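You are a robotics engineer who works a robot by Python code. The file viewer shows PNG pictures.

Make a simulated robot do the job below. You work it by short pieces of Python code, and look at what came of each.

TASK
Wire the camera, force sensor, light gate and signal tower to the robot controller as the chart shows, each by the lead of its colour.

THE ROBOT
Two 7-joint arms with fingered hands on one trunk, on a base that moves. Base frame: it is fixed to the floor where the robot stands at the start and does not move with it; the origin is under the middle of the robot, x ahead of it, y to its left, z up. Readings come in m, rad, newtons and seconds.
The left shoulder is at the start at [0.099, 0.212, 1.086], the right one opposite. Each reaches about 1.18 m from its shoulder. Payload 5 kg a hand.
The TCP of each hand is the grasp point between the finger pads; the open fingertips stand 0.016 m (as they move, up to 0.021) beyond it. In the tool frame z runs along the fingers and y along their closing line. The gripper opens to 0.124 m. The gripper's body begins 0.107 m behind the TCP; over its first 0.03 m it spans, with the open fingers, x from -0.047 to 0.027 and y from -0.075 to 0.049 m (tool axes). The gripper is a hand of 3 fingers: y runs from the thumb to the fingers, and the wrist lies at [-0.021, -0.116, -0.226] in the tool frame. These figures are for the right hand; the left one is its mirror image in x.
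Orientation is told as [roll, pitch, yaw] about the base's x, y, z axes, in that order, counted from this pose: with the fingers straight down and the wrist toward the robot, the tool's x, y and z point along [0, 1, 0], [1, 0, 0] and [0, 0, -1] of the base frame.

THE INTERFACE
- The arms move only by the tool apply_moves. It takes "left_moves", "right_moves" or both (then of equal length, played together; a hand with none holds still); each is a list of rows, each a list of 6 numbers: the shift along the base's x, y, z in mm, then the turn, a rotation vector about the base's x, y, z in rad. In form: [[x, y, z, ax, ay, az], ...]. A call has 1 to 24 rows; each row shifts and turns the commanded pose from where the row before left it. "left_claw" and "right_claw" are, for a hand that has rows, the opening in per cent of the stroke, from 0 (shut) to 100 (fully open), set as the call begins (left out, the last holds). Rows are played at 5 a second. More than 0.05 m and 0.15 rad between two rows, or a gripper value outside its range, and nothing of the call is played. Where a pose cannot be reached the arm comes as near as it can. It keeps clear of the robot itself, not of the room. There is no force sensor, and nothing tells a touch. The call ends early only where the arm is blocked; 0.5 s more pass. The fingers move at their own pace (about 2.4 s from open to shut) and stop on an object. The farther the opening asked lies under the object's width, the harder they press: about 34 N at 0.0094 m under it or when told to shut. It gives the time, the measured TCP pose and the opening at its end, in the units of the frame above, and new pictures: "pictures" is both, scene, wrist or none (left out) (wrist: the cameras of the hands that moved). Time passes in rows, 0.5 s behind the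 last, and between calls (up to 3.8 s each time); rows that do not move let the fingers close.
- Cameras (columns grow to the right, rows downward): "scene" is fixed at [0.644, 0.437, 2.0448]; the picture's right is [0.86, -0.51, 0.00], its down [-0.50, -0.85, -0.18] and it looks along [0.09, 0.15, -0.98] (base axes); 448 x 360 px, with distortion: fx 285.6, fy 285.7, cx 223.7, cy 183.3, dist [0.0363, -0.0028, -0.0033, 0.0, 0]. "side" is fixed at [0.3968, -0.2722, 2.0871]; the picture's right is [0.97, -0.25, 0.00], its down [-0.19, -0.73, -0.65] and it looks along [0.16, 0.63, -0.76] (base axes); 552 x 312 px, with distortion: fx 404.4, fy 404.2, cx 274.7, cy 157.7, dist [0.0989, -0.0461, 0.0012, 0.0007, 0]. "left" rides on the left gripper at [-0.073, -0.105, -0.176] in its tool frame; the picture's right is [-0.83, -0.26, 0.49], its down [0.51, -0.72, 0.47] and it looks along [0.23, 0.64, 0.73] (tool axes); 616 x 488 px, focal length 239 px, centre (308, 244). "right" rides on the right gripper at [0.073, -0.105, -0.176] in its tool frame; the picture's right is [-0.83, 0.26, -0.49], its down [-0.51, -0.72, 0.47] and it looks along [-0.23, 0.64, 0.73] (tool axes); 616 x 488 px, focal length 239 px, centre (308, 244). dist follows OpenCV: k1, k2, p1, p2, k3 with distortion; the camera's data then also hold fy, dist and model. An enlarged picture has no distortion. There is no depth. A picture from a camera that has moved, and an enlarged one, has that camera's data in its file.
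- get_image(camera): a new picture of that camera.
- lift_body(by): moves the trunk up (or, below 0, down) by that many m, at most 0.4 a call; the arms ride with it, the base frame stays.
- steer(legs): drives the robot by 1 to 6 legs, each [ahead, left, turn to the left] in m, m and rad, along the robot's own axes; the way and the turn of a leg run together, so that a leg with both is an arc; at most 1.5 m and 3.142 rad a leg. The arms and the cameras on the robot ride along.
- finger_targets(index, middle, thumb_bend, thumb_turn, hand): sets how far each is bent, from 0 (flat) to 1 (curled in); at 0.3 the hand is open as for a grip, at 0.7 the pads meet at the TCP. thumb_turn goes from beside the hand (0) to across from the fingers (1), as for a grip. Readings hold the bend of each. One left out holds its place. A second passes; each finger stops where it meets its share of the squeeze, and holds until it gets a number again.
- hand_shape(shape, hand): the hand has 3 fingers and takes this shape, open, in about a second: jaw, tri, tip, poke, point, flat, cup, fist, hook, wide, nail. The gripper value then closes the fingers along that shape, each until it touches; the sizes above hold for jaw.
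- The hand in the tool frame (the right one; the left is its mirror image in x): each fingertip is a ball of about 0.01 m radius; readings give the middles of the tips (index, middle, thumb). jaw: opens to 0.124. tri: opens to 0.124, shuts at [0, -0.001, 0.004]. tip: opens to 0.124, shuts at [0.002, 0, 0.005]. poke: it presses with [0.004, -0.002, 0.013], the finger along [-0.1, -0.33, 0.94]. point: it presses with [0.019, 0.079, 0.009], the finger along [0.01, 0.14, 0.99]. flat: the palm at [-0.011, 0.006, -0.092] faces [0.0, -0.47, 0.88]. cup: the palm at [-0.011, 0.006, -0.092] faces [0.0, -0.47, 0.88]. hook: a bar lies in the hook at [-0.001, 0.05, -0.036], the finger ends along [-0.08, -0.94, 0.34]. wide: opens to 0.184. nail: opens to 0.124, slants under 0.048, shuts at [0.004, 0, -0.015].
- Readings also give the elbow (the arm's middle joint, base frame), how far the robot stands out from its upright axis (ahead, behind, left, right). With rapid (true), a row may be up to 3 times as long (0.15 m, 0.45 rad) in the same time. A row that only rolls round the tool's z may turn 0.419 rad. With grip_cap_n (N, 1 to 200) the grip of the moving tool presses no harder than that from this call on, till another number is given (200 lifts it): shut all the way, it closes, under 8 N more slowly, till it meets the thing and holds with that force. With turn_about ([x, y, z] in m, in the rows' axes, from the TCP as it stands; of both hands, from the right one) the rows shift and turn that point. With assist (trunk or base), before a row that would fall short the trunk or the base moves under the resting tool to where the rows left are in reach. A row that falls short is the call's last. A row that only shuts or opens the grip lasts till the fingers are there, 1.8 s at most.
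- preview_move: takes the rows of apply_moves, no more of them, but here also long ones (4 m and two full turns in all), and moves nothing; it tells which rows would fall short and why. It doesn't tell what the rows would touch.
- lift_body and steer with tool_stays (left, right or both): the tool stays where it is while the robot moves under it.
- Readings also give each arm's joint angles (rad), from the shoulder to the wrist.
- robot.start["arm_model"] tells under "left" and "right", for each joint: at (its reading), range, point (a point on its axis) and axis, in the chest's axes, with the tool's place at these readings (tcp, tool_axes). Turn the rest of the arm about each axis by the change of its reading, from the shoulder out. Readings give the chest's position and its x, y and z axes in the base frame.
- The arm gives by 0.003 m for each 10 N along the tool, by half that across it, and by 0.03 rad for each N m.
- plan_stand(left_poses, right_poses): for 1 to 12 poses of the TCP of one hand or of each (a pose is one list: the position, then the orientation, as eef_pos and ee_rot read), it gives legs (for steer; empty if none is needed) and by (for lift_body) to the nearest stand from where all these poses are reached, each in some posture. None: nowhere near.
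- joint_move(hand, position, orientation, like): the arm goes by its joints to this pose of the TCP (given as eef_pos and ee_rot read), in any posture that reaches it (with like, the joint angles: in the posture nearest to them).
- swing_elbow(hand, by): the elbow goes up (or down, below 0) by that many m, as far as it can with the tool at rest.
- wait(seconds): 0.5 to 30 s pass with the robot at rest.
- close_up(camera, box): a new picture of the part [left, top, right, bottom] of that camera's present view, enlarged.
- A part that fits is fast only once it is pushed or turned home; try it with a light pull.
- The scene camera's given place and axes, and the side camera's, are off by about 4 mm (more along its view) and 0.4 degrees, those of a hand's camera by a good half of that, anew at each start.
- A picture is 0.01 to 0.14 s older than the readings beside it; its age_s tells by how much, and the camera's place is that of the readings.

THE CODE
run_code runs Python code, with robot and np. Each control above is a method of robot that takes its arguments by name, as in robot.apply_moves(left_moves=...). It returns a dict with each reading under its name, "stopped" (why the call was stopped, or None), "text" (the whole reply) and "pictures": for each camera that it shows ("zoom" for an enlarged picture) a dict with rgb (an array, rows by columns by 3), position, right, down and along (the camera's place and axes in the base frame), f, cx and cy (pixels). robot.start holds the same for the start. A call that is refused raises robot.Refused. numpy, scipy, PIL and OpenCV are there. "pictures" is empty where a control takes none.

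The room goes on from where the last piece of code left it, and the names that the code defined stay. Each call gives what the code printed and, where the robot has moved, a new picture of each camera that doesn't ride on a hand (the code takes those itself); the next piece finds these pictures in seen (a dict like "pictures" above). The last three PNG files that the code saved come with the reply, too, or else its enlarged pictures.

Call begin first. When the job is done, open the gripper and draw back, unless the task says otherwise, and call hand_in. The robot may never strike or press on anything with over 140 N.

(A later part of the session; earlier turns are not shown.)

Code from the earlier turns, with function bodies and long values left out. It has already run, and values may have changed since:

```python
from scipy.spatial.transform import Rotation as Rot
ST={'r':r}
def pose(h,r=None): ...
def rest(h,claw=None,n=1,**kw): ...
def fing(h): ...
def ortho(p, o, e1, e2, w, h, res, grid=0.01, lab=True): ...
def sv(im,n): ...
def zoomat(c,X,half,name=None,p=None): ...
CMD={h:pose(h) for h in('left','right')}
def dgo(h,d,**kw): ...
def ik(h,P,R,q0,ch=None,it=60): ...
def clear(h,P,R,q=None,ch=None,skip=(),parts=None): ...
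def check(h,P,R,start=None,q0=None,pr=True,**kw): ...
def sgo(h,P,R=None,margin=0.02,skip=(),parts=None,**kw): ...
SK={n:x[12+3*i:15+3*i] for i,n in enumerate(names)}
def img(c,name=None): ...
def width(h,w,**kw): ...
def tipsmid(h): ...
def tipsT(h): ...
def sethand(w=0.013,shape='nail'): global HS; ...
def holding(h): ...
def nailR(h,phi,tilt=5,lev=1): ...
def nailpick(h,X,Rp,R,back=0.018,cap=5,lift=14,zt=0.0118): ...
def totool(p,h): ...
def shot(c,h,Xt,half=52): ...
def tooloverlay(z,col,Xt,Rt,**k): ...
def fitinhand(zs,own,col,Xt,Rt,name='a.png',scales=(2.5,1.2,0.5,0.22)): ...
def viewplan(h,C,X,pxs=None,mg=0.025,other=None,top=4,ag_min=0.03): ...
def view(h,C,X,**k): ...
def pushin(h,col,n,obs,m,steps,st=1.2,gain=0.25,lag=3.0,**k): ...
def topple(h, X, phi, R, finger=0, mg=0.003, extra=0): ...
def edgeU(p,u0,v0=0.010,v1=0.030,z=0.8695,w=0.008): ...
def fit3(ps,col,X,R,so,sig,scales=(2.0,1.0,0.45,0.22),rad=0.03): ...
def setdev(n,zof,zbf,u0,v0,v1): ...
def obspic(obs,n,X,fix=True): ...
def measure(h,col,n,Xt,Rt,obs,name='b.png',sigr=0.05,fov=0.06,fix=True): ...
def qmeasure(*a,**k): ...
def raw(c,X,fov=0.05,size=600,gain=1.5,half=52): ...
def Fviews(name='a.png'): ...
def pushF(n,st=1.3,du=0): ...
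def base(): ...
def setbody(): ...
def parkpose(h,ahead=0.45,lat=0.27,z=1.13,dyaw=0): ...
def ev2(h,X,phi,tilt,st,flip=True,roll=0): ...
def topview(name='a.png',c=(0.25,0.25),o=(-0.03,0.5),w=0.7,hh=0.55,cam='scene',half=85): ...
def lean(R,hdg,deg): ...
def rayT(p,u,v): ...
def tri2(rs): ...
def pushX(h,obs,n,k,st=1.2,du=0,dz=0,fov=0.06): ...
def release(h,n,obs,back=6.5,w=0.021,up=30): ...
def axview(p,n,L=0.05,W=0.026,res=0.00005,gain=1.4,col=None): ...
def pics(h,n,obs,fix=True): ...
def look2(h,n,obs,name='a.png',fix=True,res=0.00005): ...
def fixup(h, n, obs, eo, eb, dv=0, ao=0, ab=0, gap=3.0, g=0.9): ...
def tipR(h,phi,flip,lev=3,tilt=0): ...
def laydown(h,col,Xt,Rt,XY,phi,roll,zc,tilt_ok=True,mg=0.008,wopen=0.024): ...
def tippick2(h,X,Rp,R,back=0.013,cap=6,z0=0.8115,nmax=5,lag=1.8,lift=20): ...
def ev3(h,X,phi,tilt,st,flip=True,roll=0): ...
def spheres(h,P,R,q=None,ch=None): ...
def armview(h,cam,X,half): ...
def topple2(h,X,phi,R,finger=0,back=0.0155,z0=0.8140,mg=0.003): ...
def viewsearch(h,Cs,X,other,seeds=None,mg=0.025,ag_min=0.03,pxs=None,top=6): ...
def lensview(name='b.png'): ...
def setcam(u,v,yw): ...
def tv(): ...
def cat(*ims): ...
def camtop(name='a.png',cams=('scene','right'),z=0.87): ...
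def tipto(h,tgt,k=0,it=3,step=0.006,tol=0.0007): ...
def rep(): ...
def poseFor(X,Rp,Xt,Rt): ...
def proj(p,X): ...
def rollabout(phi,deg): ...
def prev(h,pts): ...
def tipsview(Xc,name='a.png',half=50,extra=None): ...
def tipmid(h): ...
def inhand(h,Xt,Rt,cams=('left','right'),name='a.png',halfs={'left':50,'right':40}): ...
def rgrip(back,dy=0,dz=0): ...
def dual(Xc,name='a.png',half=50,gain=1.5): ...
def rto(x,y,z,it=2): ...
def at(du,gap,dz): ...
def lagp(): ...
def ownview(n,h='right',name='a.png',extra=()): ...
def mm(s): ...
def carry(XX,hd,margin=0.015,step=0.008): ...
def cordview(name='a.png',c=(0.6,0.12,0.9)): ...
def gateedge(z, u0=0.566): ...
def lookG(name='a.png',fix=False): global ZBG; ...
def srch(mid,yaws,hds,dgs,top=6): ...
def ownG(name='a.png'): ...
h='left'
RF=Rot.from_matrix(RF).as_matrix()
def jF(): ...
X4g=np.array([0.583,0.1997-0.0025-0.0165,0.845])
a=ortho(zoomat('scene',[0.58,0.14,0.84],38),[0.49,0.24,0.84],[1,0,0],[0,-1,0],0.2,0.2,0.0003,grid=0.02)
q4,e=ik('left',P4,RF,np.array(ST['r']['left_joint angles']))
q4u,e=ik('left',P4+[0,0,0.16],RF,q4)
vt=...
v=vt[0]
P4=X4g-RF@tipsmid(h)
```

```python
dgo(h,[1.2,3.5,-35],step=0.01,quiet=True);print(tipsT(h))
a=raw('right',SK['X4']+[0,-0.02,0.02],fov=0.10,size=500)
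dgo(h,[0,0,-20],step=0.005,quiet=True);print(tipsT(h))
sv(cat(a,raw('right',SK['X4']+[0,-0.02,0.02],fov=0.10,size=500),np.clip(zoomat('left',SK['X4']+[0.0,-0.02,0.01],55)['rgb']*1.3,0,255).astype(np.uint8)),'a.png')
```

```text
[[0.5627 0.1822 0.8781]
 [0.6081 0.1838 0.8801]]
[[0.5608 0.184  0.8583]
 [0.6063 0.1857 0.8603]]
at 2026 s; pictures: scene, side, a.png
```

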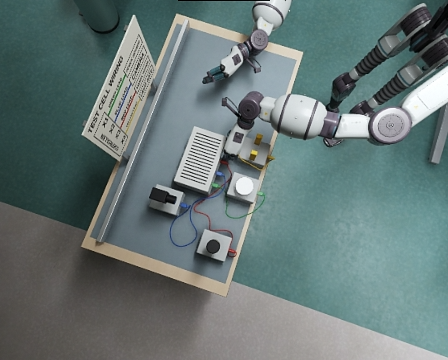

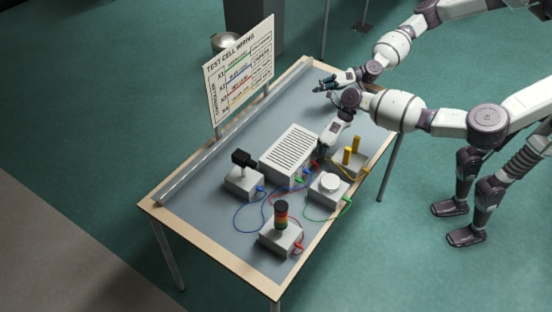

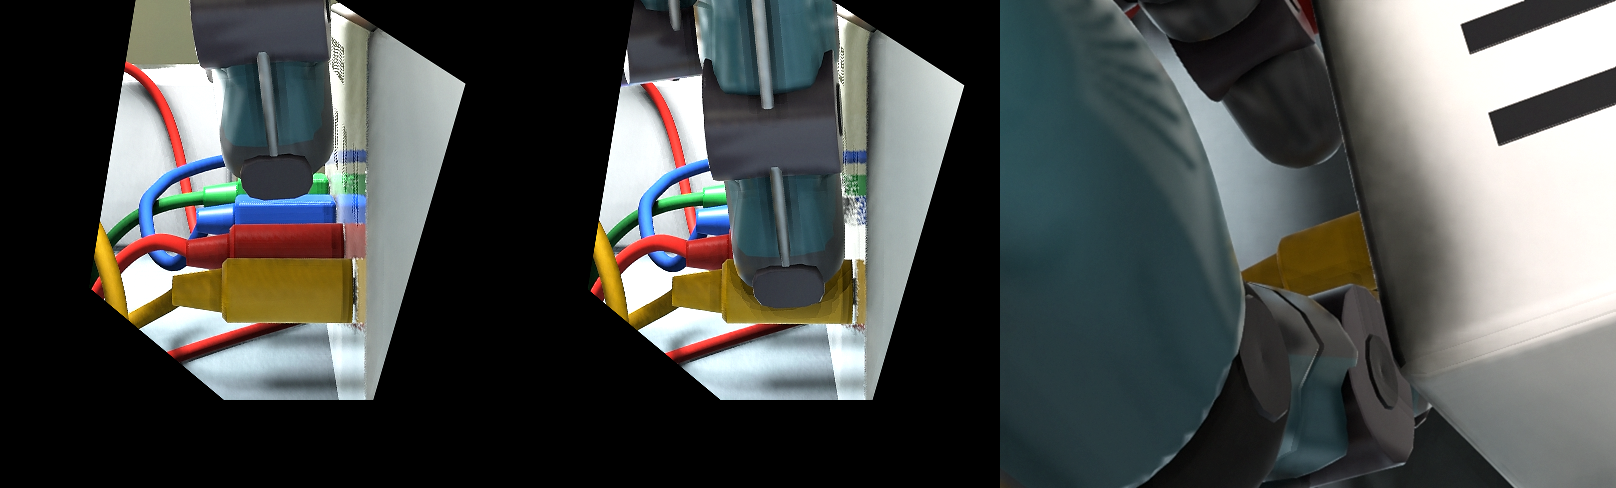

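```python
dgo(h,[0,-3.5,-3],step=0.003,quiet=True);dgo(h,[0,0,-12],step=0.004,quiet=True);print(tipsT(h),((pose(h)[0]-CMD[h][0])*1000).round(1))
def jX(n='X4'):
    z=zoomat('right',SK[n]+[0,-0.004,0],32)
    return axview(z,n,L=0.022,W=0.022,res=0.00006,gain=1.5)
sv(cat(raw('right',SK['X4']+[0,-0.02,0.01],fov=0.08,size=500),jX(),np.clip(zoomat('left',SK['X4']+[0.0,-0.02,0.005],45)['rgb']*1.3,0,255).astype(np.uint8)),'a.png')
```

```text
[[0.5607 0.18   0.8431]
 [0.6061 0.1817 0.8451]] [-0.8  0.2 -0.9]
at 2028 s; pictures: scene, side, a.png
```

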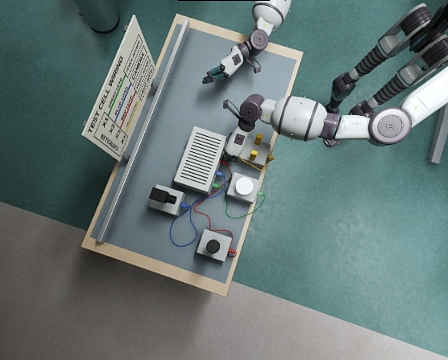

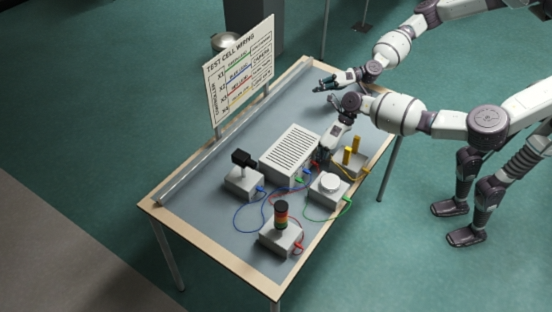

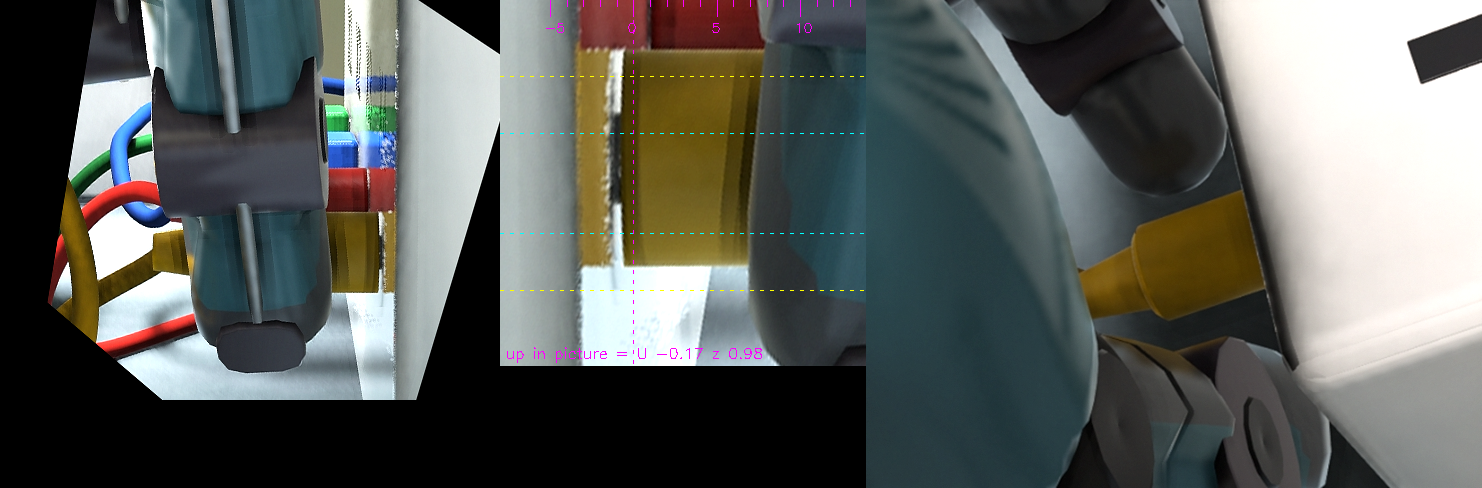

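```python
dgo(h,[0,1.0,2.3],step=0.002,quiet=True)
rest(h,0,1,grip_cap_n=12);rest(h,None,4);fing(h);print(tipsT(h),((pose(h)[0]-CMD[h][0])*1000).round(1))
ims=[jX()]
for j in range(5):
    dgo(h,[0,1.0,0],step=0.002,quiet=True)
    print(j,((pose(h)[0]-CMD[h][0])*1000).round(1),tipsT(h).round(4).tolist())
    ims.append(jX())
sv(np.vstack([cat(*ims[:3]),cat(*ims[3:])]),'a.png')
```

```text
tip 0.0092 [0.67, 1.0, 0.66, 1.0] [[-0.003, 0.0131, 0.0054], [0.0132, -0.0035, -0.0718], [-0.0005, -0.0148, 0.0026]]
[[0.5698 0.1821 0.8461]
 [0.5979 0.1814 0.8484]] [ 0.1 -0.8 -0.4]
0 [ 0.  -1.4 -0.5] [[0.5698, 0.1826, 0.846], [0.5978, 0.1818, 0.8483]]
1 [-2.2 -1.2 -1.2] [[0.5675, 0.1837, 0.8453], [0.5959, 0.1812, 0.8477]]
2 [-2.  -1.3 -0.5] [[0.5677, 0.1846, 0.846], [0.5954, 0.1815, 0.8475]]
3 [-2.  -2.2 -0.5] [[0.5678, 0.1847, 0.846], [0.5945, 0.1823, 0.8476]]
4 [-2.  -3.1 -0.4] [[0.5678, 0.1848, 0.846], [0.5945, 0.1824, 0.8478]]
at 2034 s; pictures: scene, side, a.png
```

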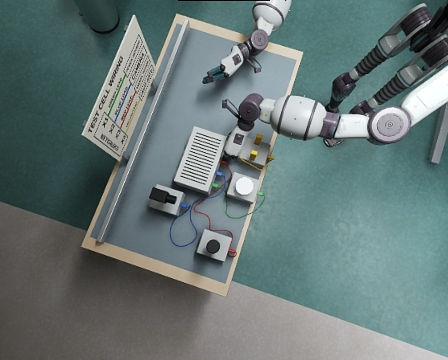

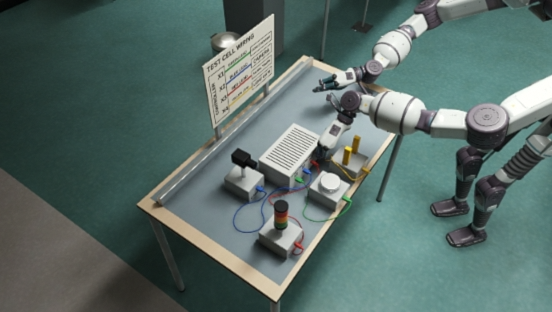

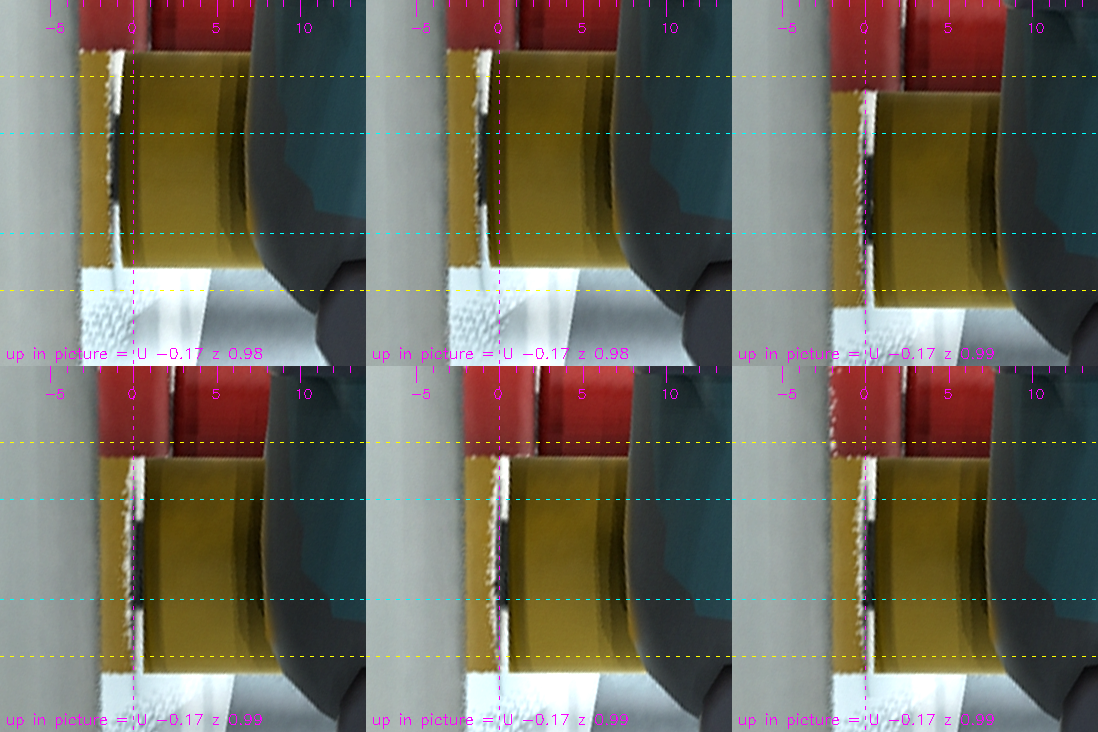

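```python
ims=[]
for j in range(6):
    dgo(h,[0.5,0.35,0],step=0.002,quiet=True)
    print(j,((pose(h)[0]-CMD[h][0])*1000).round(1),tipsT(h).round(4).tolist())
    ims.append(jX())
sv(np.vstack([cat(*ims[:3]),cat(*ims[3:])]),'a.png')
```

```text
0 [-2.3 -2.4 -0.5] [[0.568, 0.1858, 0.8459], [0.5954, 0.1832, 0.8474]]
1 [-2.3 -2.5 -0.4] [[0.5685, 0.186, 0.8461], [0.5959, 0.1835, 0.8475]]
2 [-1.6 -4.  -1.6] [[0.5696, 0.1849, 0.8449], [0.5966, 0.1828, 0.8465]]
3 [-1.5 -4.2 -1.6] [[0.5702, 0.185, 0.8449], [0.5967, 0.183, 0.8474]]
4 [-2.  -4.6 -1.7] [[0.5702, 0.185, 0.8448], [0.5967, 0.183, 0.8473]]
5 [-2.8 -3.4 -1.4] [[0.5689, 0.1869, 0.8453], [0.5964, 0.1845, 0.8476]]
at 2036 s; pictures: scene, side, a.png
```

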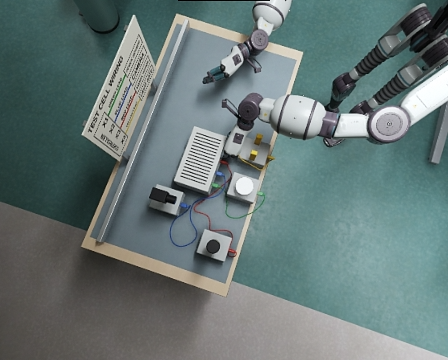

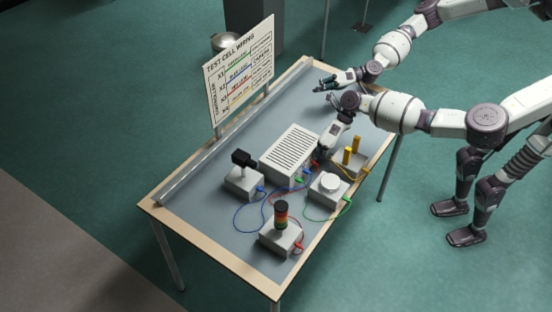

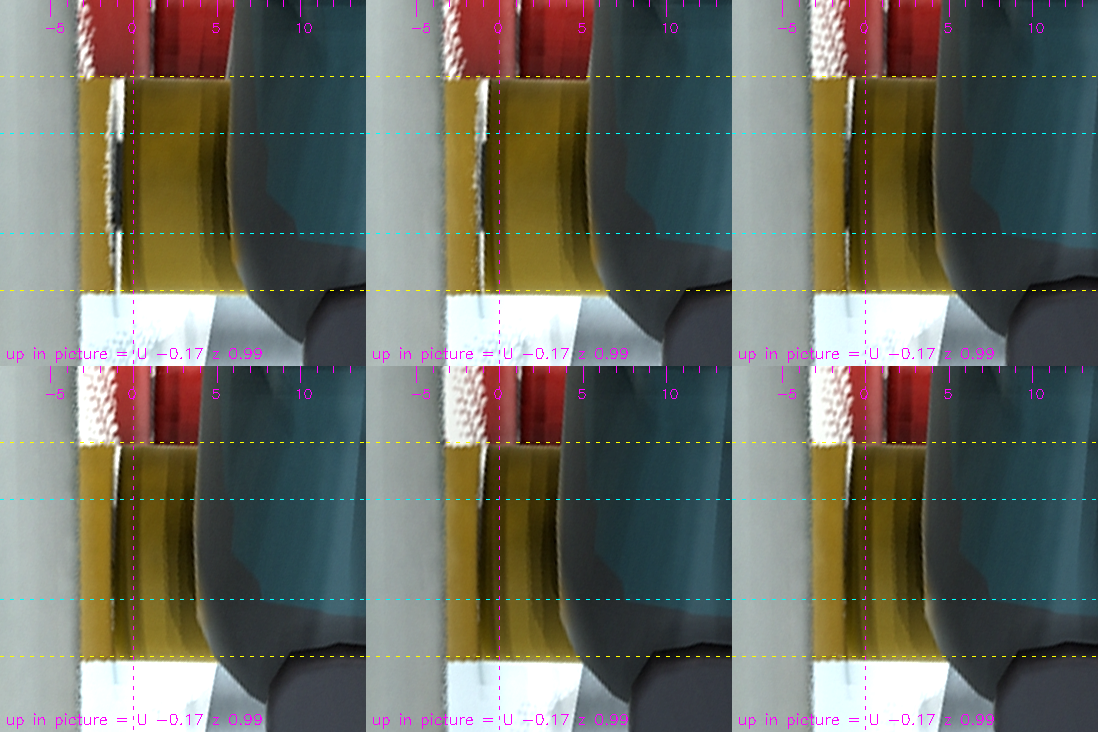

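```python
ims=[]
dgo(h,[-0.3,0.4,0.8],step=0.002,quiet=True);print(((pose(h)[0]-CMD[h][0])*1000).round(1));ims.append(jX())
dgo(h,[-0.3,0.3,0.5],step=0.002,quiet=True);print(((pose(h)[0]-CMD[h][0])*1000).round(1));ims.append(jX())
dgo(h,[-1.2,-3.5,-0.5],step=0.002,quiet=True);print(((pose(h)[0]-CMD[h][0])*1000).round(1));ims.append(jX())
rest(h,0,2,grip_cap_n=7)
for j in range(3):
    dgo(h,[-0.3,-2,0],step=0.002,quiet=True);print(j,((pose(h)[0]-CMD[h][0])*1000).round(1));ims.append(jX())
sv(np.vstack([cat(*ims[:3]),cat(*ims[3:])]),'a.png')
```

```text
[-2.4 -3.7 -1.9]
[-1.1 -1.8 -2.8]
[-1.9 -0.5 -0.3]
0 [-1.5  1.2 -0.7]
1 [-0.7  2.  -2. ]
2 [-0.2  1.2 -0.7]
at 2041 s; pictures: scene, side, a.png
```

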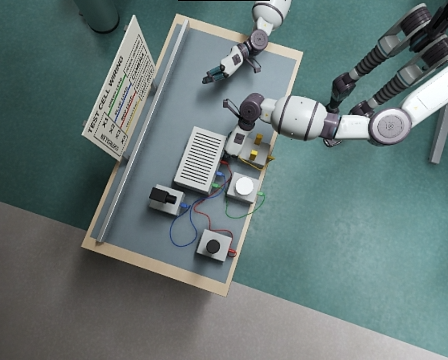

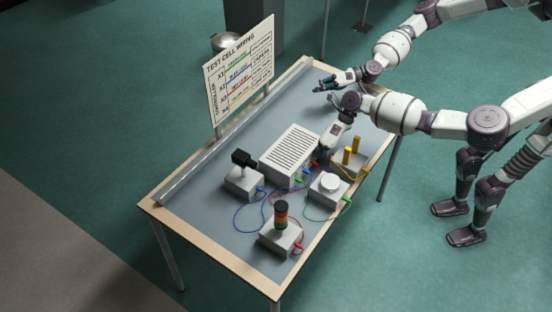

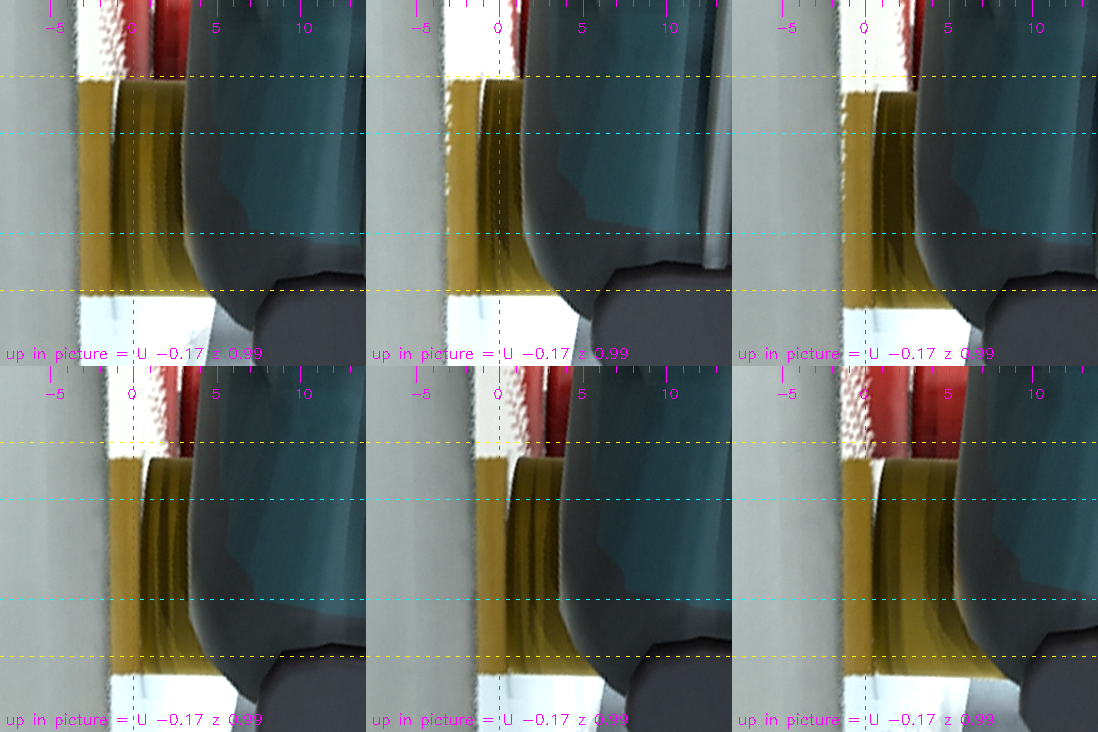

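```python
ims=[]
dgo(h,[0,1.2,0],step=0.002,quiet=True)
width(h,0.022);rest(h,None,2);ims.append(jX())
dgo(h,[-0.5,-3,0.8],step=0.002,quiet=True)
rest(h,0,1,grip_cap_n=16);rest(h,None,3);print(tipsT(h),((pose(h)[0]-CMD[h][0])*1000).round(1));ims.append(jX())
for j in range(4):
    dgo(h,[0.3,1.2,0],step=0.002,quiet=True)
    print(j,((pose(h)[0]-CMD[h][0])*1000).round(1),tipsT(h).round(4).tolist())
    ims.append(jX())
sv(np.vstack([cat(*ims[:3]),cat(*ims[3:])]),'a.png')
```

```text
[[0.5717 0.1782 0.8482]
 [0.5974 0.1771 0.8487]] [ 0.1 -1.1 -1. ]
0 [-0.1 -2.  -1. ] [[0.5718, 0.1786, 0.8482], [0.599, 0.1768, 0.8501]]
1 [-1.9 -2.7 -1.6] [[0.5703, 0.179, 0.8476], [0.5975, 0.1772, 0.8495]]
2 [-1.1 -2.4 -0.4] [[0.5713, 0.1805, 0.8488], [0.5978, 0.1783, 0.8507]]
3 [-2.7 -3.7 -1.9] [[0.57, 0.1804, 0.8473], [0.5966, 0.1773, 0.8484]]
at 2048 s; pictures: scene, side, a.png
```

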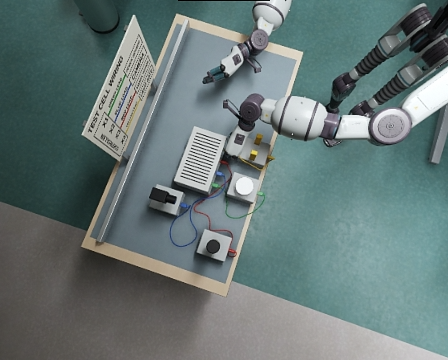

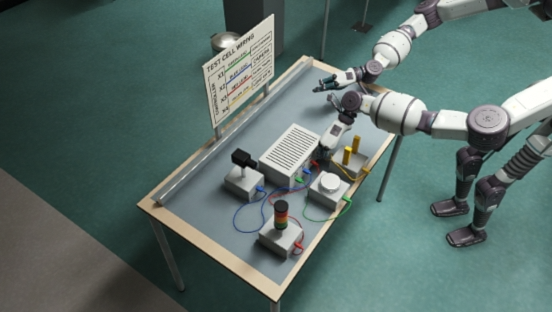

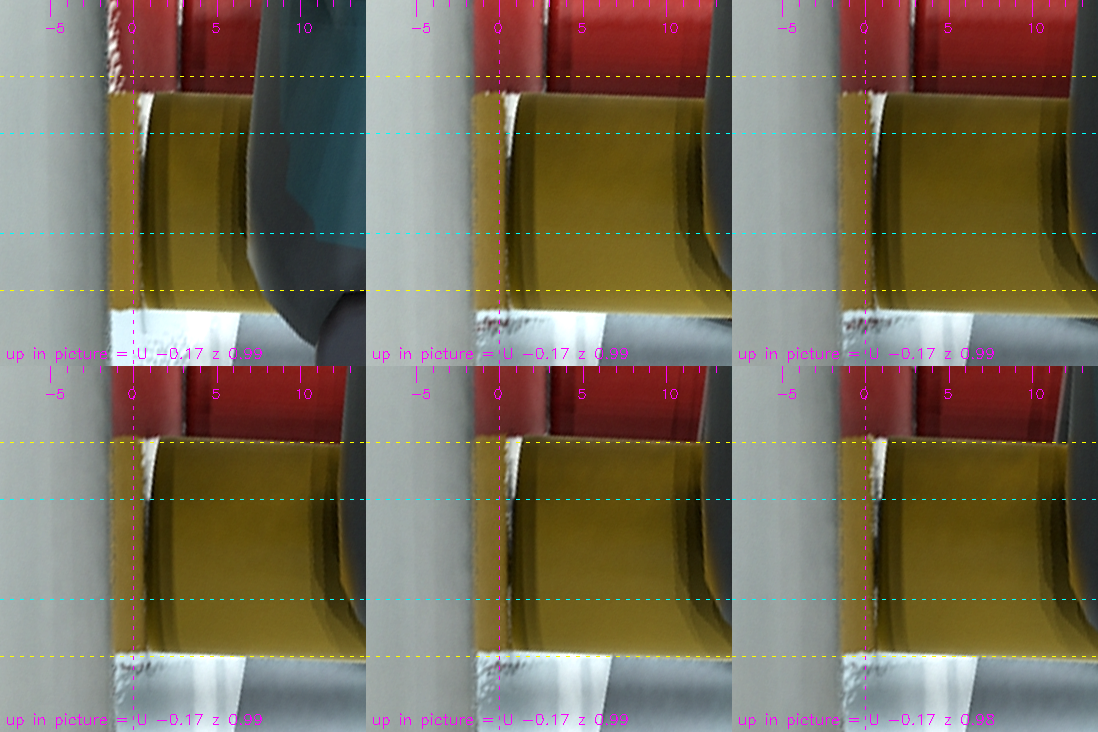

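```python
ims=[]
for j in range(3):
    dgo(h,[0.15,0.4,0.6],step=0.002,quiet=True)
    print(j,((pose(h)[0]-CMD[h][0])*1000).round(1),tipsT(h).round(4).tolist())
    ims.append(jX())
sv(cat(*ims),'a.png')
```

```text
0 [-2.9 -3.7 -2.2] [[0.57, 0.1808, 0.8476], [0.5965, 0.1777, 0.8487]]
1 [-2.9 -3.8 -1.6] [[0.5701, 0.1811, 0.8488], [0.5962, 0.1785, 0.8512]]
2 [-1.7 -0.9  2.1] [[0.5766, 0.1855, 0.8534], [0.5911, 0.1835, 0.857]]
at 2050 s; pictures: scene, side, a.png
```

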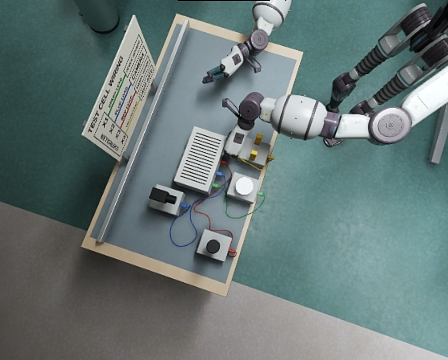

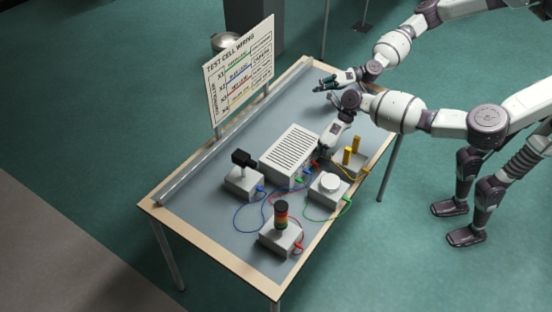

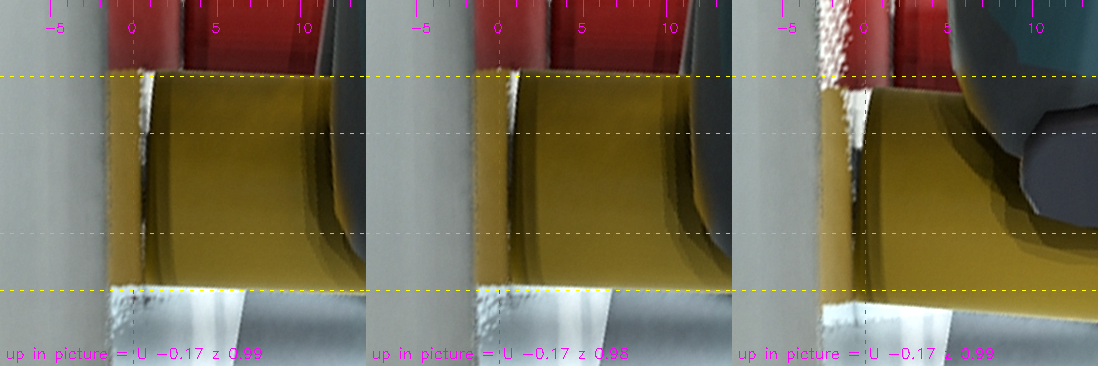

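```python
ims=[]
width(h,0.025);rest(h,None,3);print(tipsT(h),((pose(h)[0]-CMD[h][0])*1000).round(1));ims.append(jX())
tg=np.array([0.5835,0.1795,0.8432])
e=tg-tipmid(h);print(e*1000)
dgo(h,[e[0]*1000,e[1]*1000,0],step=0.003,quiet=True);dgo(h,[0,0,e[2]*1000],step=0.003,quiet=True)
print(tipsT(h),((pose(h)[0]-CMD[h][0])*1000).round(1));ims.append(jX())
sv(cat(*ims,raw('right',SK['X4']+[0,-0.02,0.005],fov=0.07,size=450)),'a.png')
```

```text
[[0.5607 0.184  0.8501]
 [0.6076 0.1853 0.8516]] [-0.6  0.3 -0.4]
[-0.655  -5.1599 -7.6459]
[[0.5606 0.1787 0.841 ]
 [0.6074 0.1801 0.8425]] [-0.1  0.1 -1.9]
at 2054 s; pictures: scene, side, a.png
```

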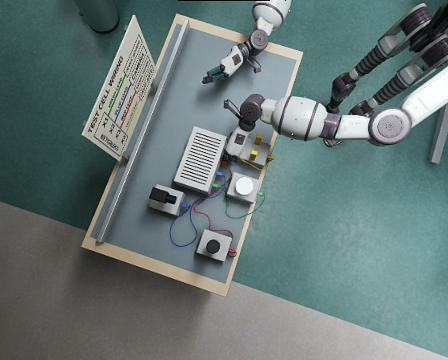

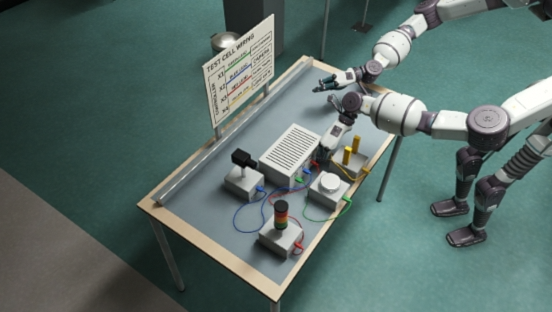

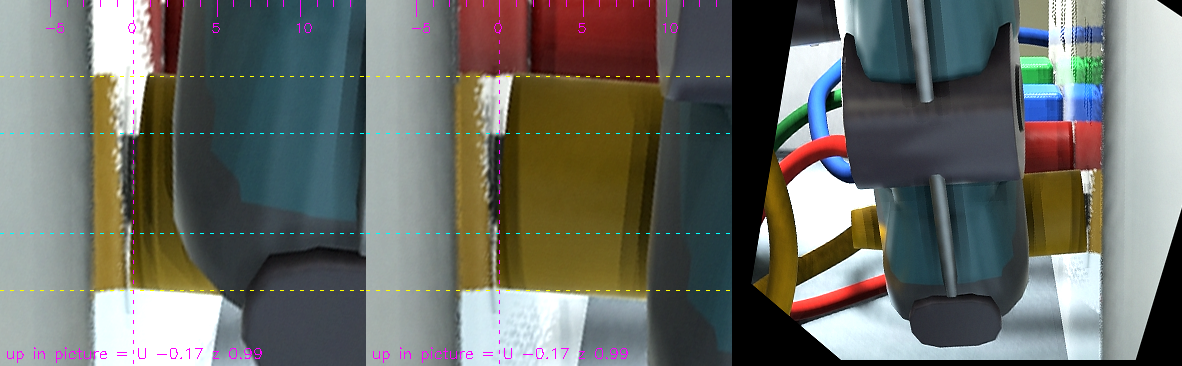

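```python
ims=[]
dgo(h,[0,1.2,0.3],step=0.002,quiet=True)
rest(h,0,1,grip_cap_n=14);rest(h,None,3);print(tipsT(h),((pose(h)[0]-CMD[h][0])*1000).round(1));ims.append(jX())
for j in range(5):
    dgo(h,[0.2,0.9,0.45],step=0.002,quiet=True)
    print(j,((pose(h)[0]-CMD[h][0])*1000).round(1),tipsT(h).round(4).tolist())
    ims.append(jX())
sv(np.vstack([cat(*ims[:3]),cat(*ims[3:])]),'a.png')
```

```text
[[0.5697 0.1816 0.8418]
 [0.597  0.1798 0.8434]] [-0.1  0.3 -0.9]
0 [-0.2 -0.3 -1.3] [[0.5698, 0.1818, 0.8418], [0.5971, 0.1801, 0.8434]]
1 [-0.4 -1.1 -1.4] [[0.5698, 0.182, 0.8422], [0.5963, 0.181, 0.8438]]
2 [-2.1 -2.6 -0.7] [[0.5683, 0.1814, 0.8433], [0.5947, 0.1789, 0.8459]]
3 [-2.1 -3.3 -1.1] [[0.5685, 0.1816, 0.8434], [0.5949, 0.1791, 0.846]]
4 [-1.8 -4.  -2. ] [[0.569, 0.1817, 0.8429], [0.5954, 0.1792, 0.8455]]
at 2059 s; pictures: scene, side, a.png
```

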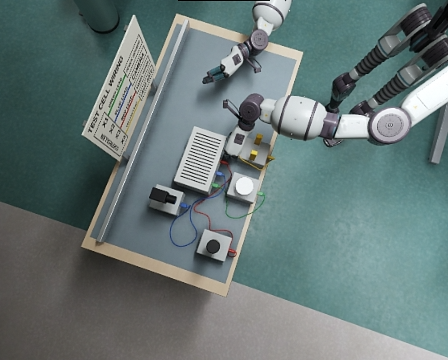

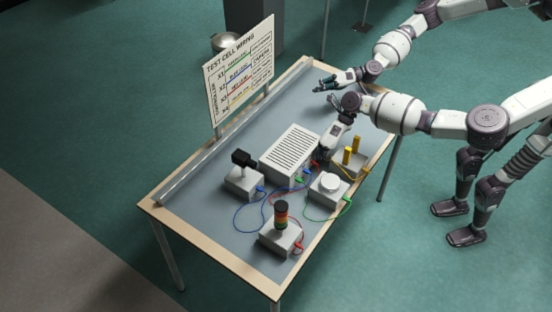

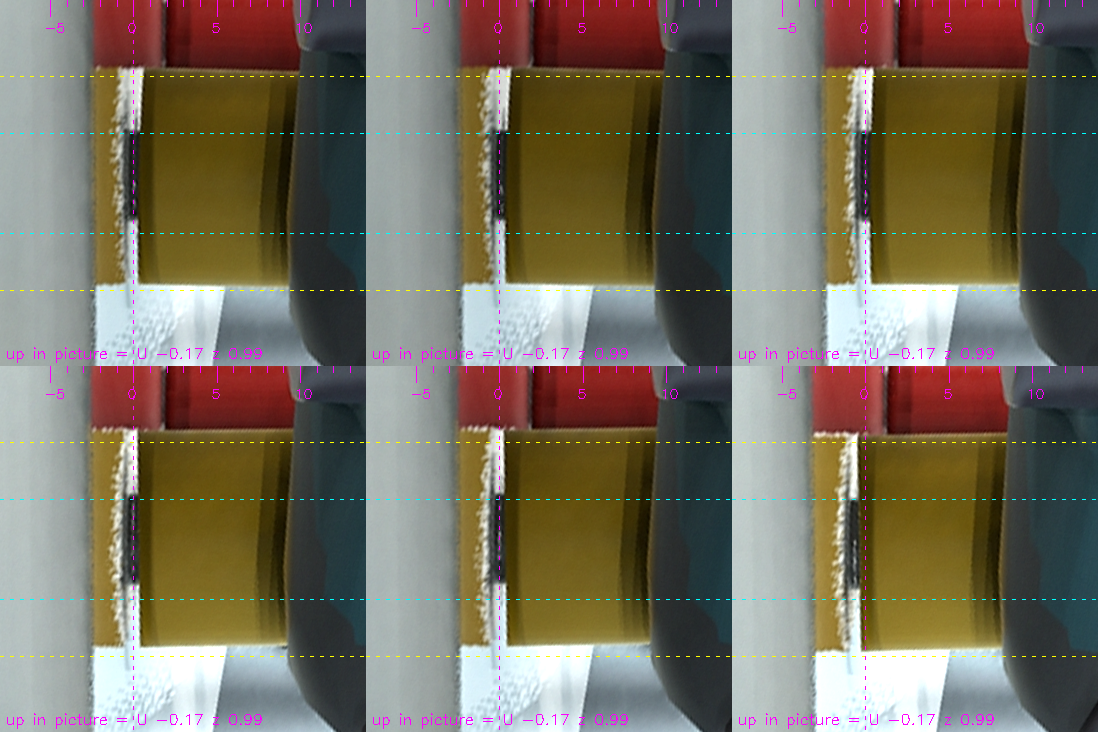

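```python
ims=[]
for j in range(3):
    dgo(h,[0.5,0.35,-0.1],step=0.002,quiet=True)
    print(j,((pose(h)[0]-CMD[h][0])*1000).round(1),tipsT(h).round(4).tolist())
    ims.append(jX())
sv(cat(*ims),'a.png')
```

```text
0 [-2.2 -4.5 -1.9] [[0.5691, 0.1816, 0.8429], [0.5954, 0.1791, 0.8455]]
1 [-2.2 -4.6 -1.6] [[0.5695, 0.1818, 0.8431], [0.5959, 0.1794, 0.8457]]
2 [-2.6 -3.4 -1.5] [[0.5696, 0.1834, 0.8431], [0.596, 0.1809, 0.8457]]
at 2060 s; pictures: scene, side, a.png
```

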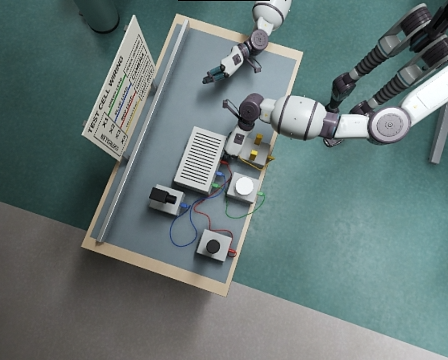

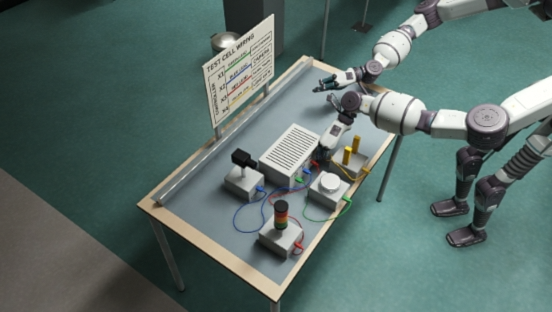

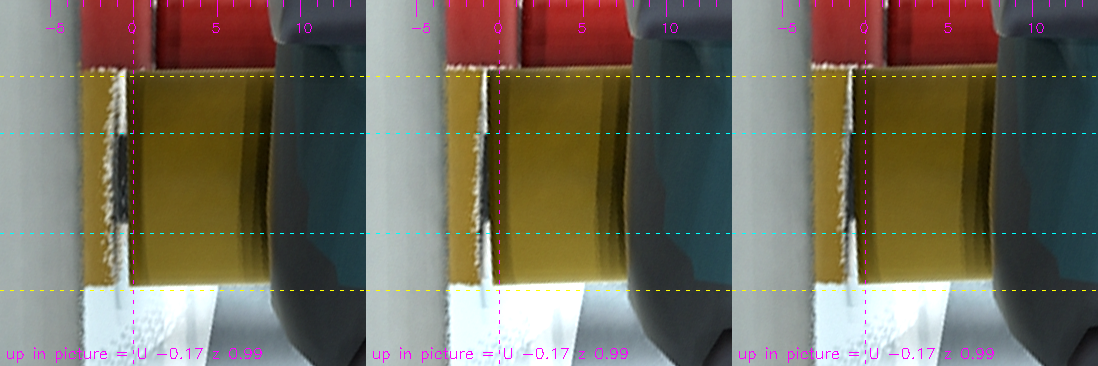

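```python
ims=[]
for j in range(3):
    dgo(h,[0.25,0.35,-0.45],step=0.002,quiet=True)
    print(j,((pose(h)[0]-CMD[h][0])*1000).round(1),tipsT(h).round(4).tolist())
    ims.append(jX())
sv(cat(*ims),'a.png')
```

```text
0 [-2.5 -3.5 -1.5] [[0.57, 0.1836, 0.8427], [0.5964, 0.1811, 0.8453]]
1 [-2.7 -5.3 -0.6] [[0.5701, 0.1822, 0.8431], [0.5965, 0.1797, 0.8457]]
2 [-2.8 -5.2 -0.4] [[0.5702, 0.1826, 0.8429], [0.5966, 0.1816, 0.8447]]
at 2061 s; pictures: scene, side, a.png
```

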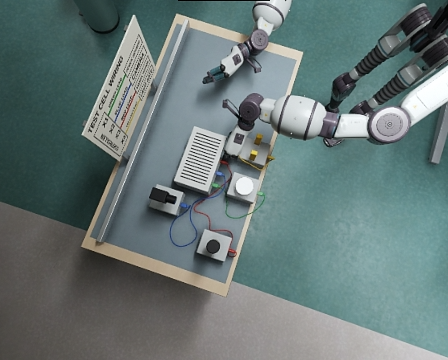

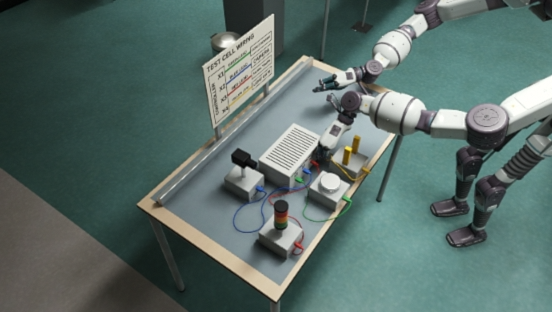

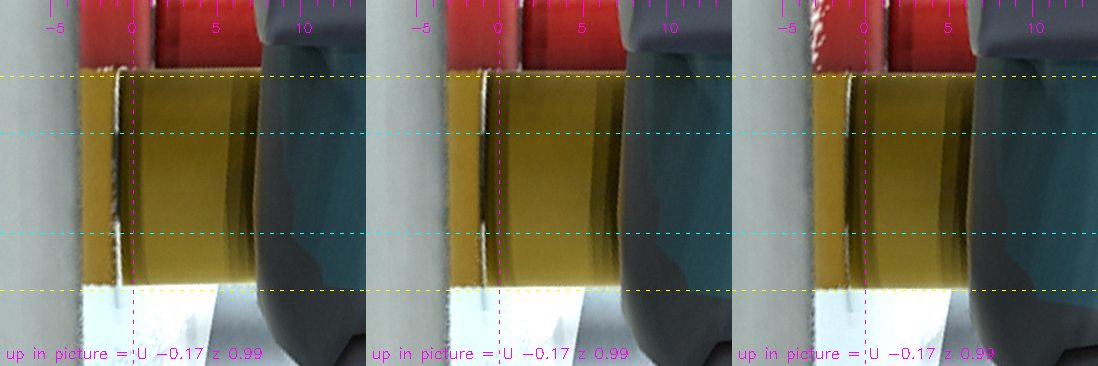

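```python
ims=[]
dgo(h,[-0.9,-1.8,0],step=0.002,quiet=True);print(((pose(h)[0]-CMD[h][0])*1000).round(1))
dgo(h,[-0.9,-1.8,0],step=0.002,quiet=True);print(((pose(h)[0]-CMD[h][0])*1000).round(1));ims.append(jX())
width(h,0.026);rest(h,None,3);print(tipsT(h));ims.append(jX())
dgo(h,[0,-1.5,12],step=0.004,quiet=True);dgo(h,[0,-1,25],step=0.006,quiet=True);dgo(h,[0,0,40],step=0.012,quiet=True);ims.append(jX())
sv(cat(*ims),'a.png')
sv(raw('right',SK['X4']+[-0.02,-0.02,0.015],fov=0.09,size=700),'b.png')
```

```text
[-2.2 -3.1 -0.7]
[-0.2 -1.  -1.6]
[[0.5627 0.183  0.8411]
 [0.6106 0.1846 0.8428]]
at 2068 s; pictures: scene, side, a.png, b.png
```

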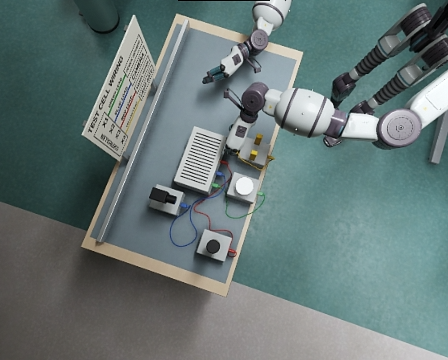

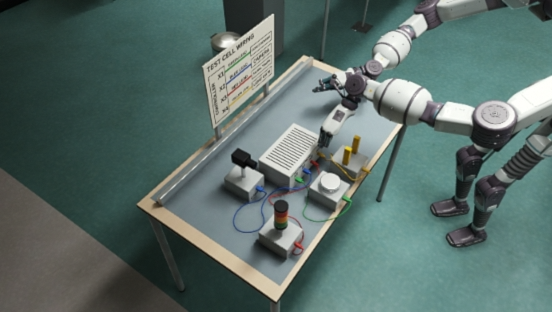

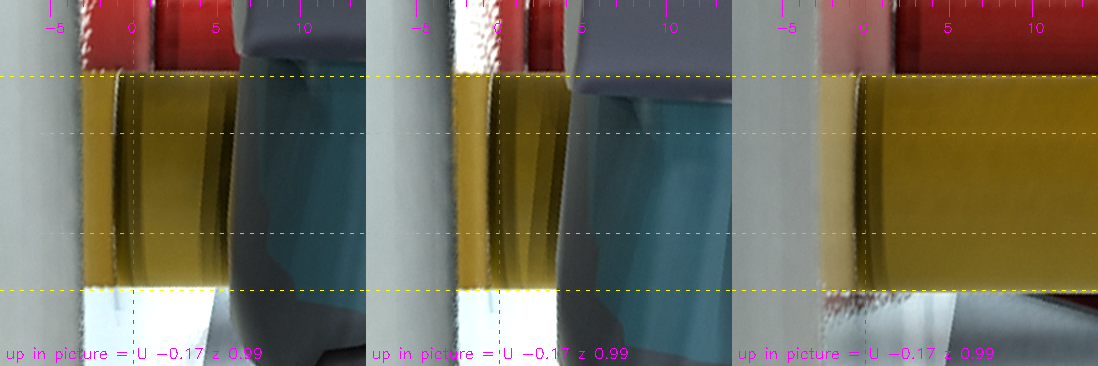

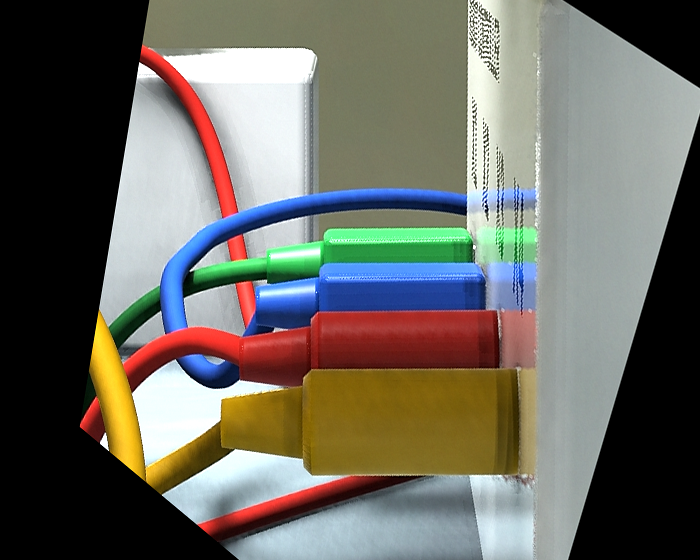

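```python
sgo(h,CMD[h][0]+[0,0,0.15],CMD[h][1],margin=0.01,quiet=True)
vc=viewsearch('left',[[u,v,z] for u in (0.42,0.48,0.55) for v in (0.26,0.28) for z in (1.12,1.18)],SK['C'],[],mg=0.05,ag_min=0.05,top=4)
for v in vc: check('left',v[4],v[5])
```

```text
1.06 [0.55 0.26 1.18] (426, 240) 0 [0.439 0.174 1.016] [ 1.67  0.14 -1.46  0.7   0.63 -1.44  1.6 ] (0.101, 'ctl', 'tips') (0.273, 'fore', 'idx4')
1.05 [0.55 0.26 1.18] (426, 240) -20 [0.468 0.183 0.996] [ 1.61  0.14 -1.38  0.75  0.61 -1.52  1.95] (0.0809, 'ctl', 'tips') (0.244, 'fore', 'idx4')
1.04 [0.55 0.26 1.12] (526, 380) 0 [0.375 0.157 1.046] [ 1.65  0.1  -1.7   0.66  0.21 -1.48  1.92] (0.1227, 'ctl', 'tips') (0.202, 'fore', 'idx4')
1.04 [0.55 0.26 1.18] (416, 400) -20 [0.38  0.195 1.064] [ 1.63  0.13 -1.56  0.72  0.18 -1.4   2.18] (0.13, 'lens', 'tips') (0.221, 'fore', 'idx4')
check left (0.101, 'ctl', 'tips') ikerr 0.0001 arms (0.237, 'thumb1', 'idx4') q [ 1.67  0.14 -1.46  0.7   0.63 -1.44  1.6 ]
check left (0.0809, 'ctl', 'tips') ikerr 0.0001 arms (0.234, 'thumb1', 'idx4') q [ 1.62  0.14 -1.39  0.75  0.61 -1.52  1.96]
check left (0.1227, 'ctl', 'tips') ikerr 0.0001 arms (0.202, 'fore', 'idx4') q [ 1.65  0.1  -1.71  0.66  0.21 -1.48  1.92]
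check left (0.13, 'lens', 'tips') ikerr 0.0001 arms (0.221, 'fore', 'idx4') q [ 1.64  0.13 -1.57  0.72  0.2  -1.4   2.18]
at 2070 s; pictures: scene, side
```

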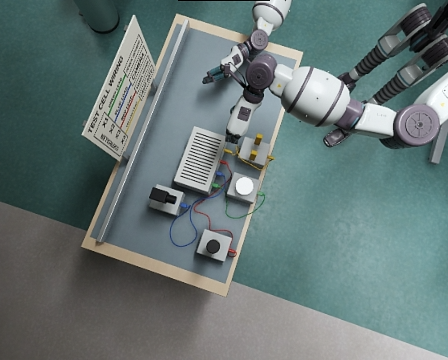

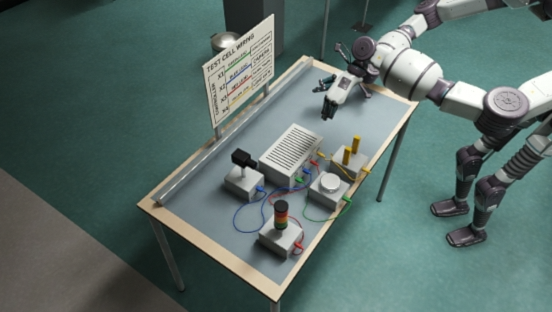

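```python
sgo(h,vc[0][4],vc[0][5],margin=0.05,quiet=True)
p=img('left','b.png')
sv(np.vstack([axview(zoomat('left',SK['C']+[0,-0.008,0],30),'C',gain=1.2),axview(zoomat('left',SK['X1']+[0,-0.008,0],30),'X1',gain=1.2)]),'a.png')
```

```text
at 2072 s; pictures: scene, side, b.png, a.png
```

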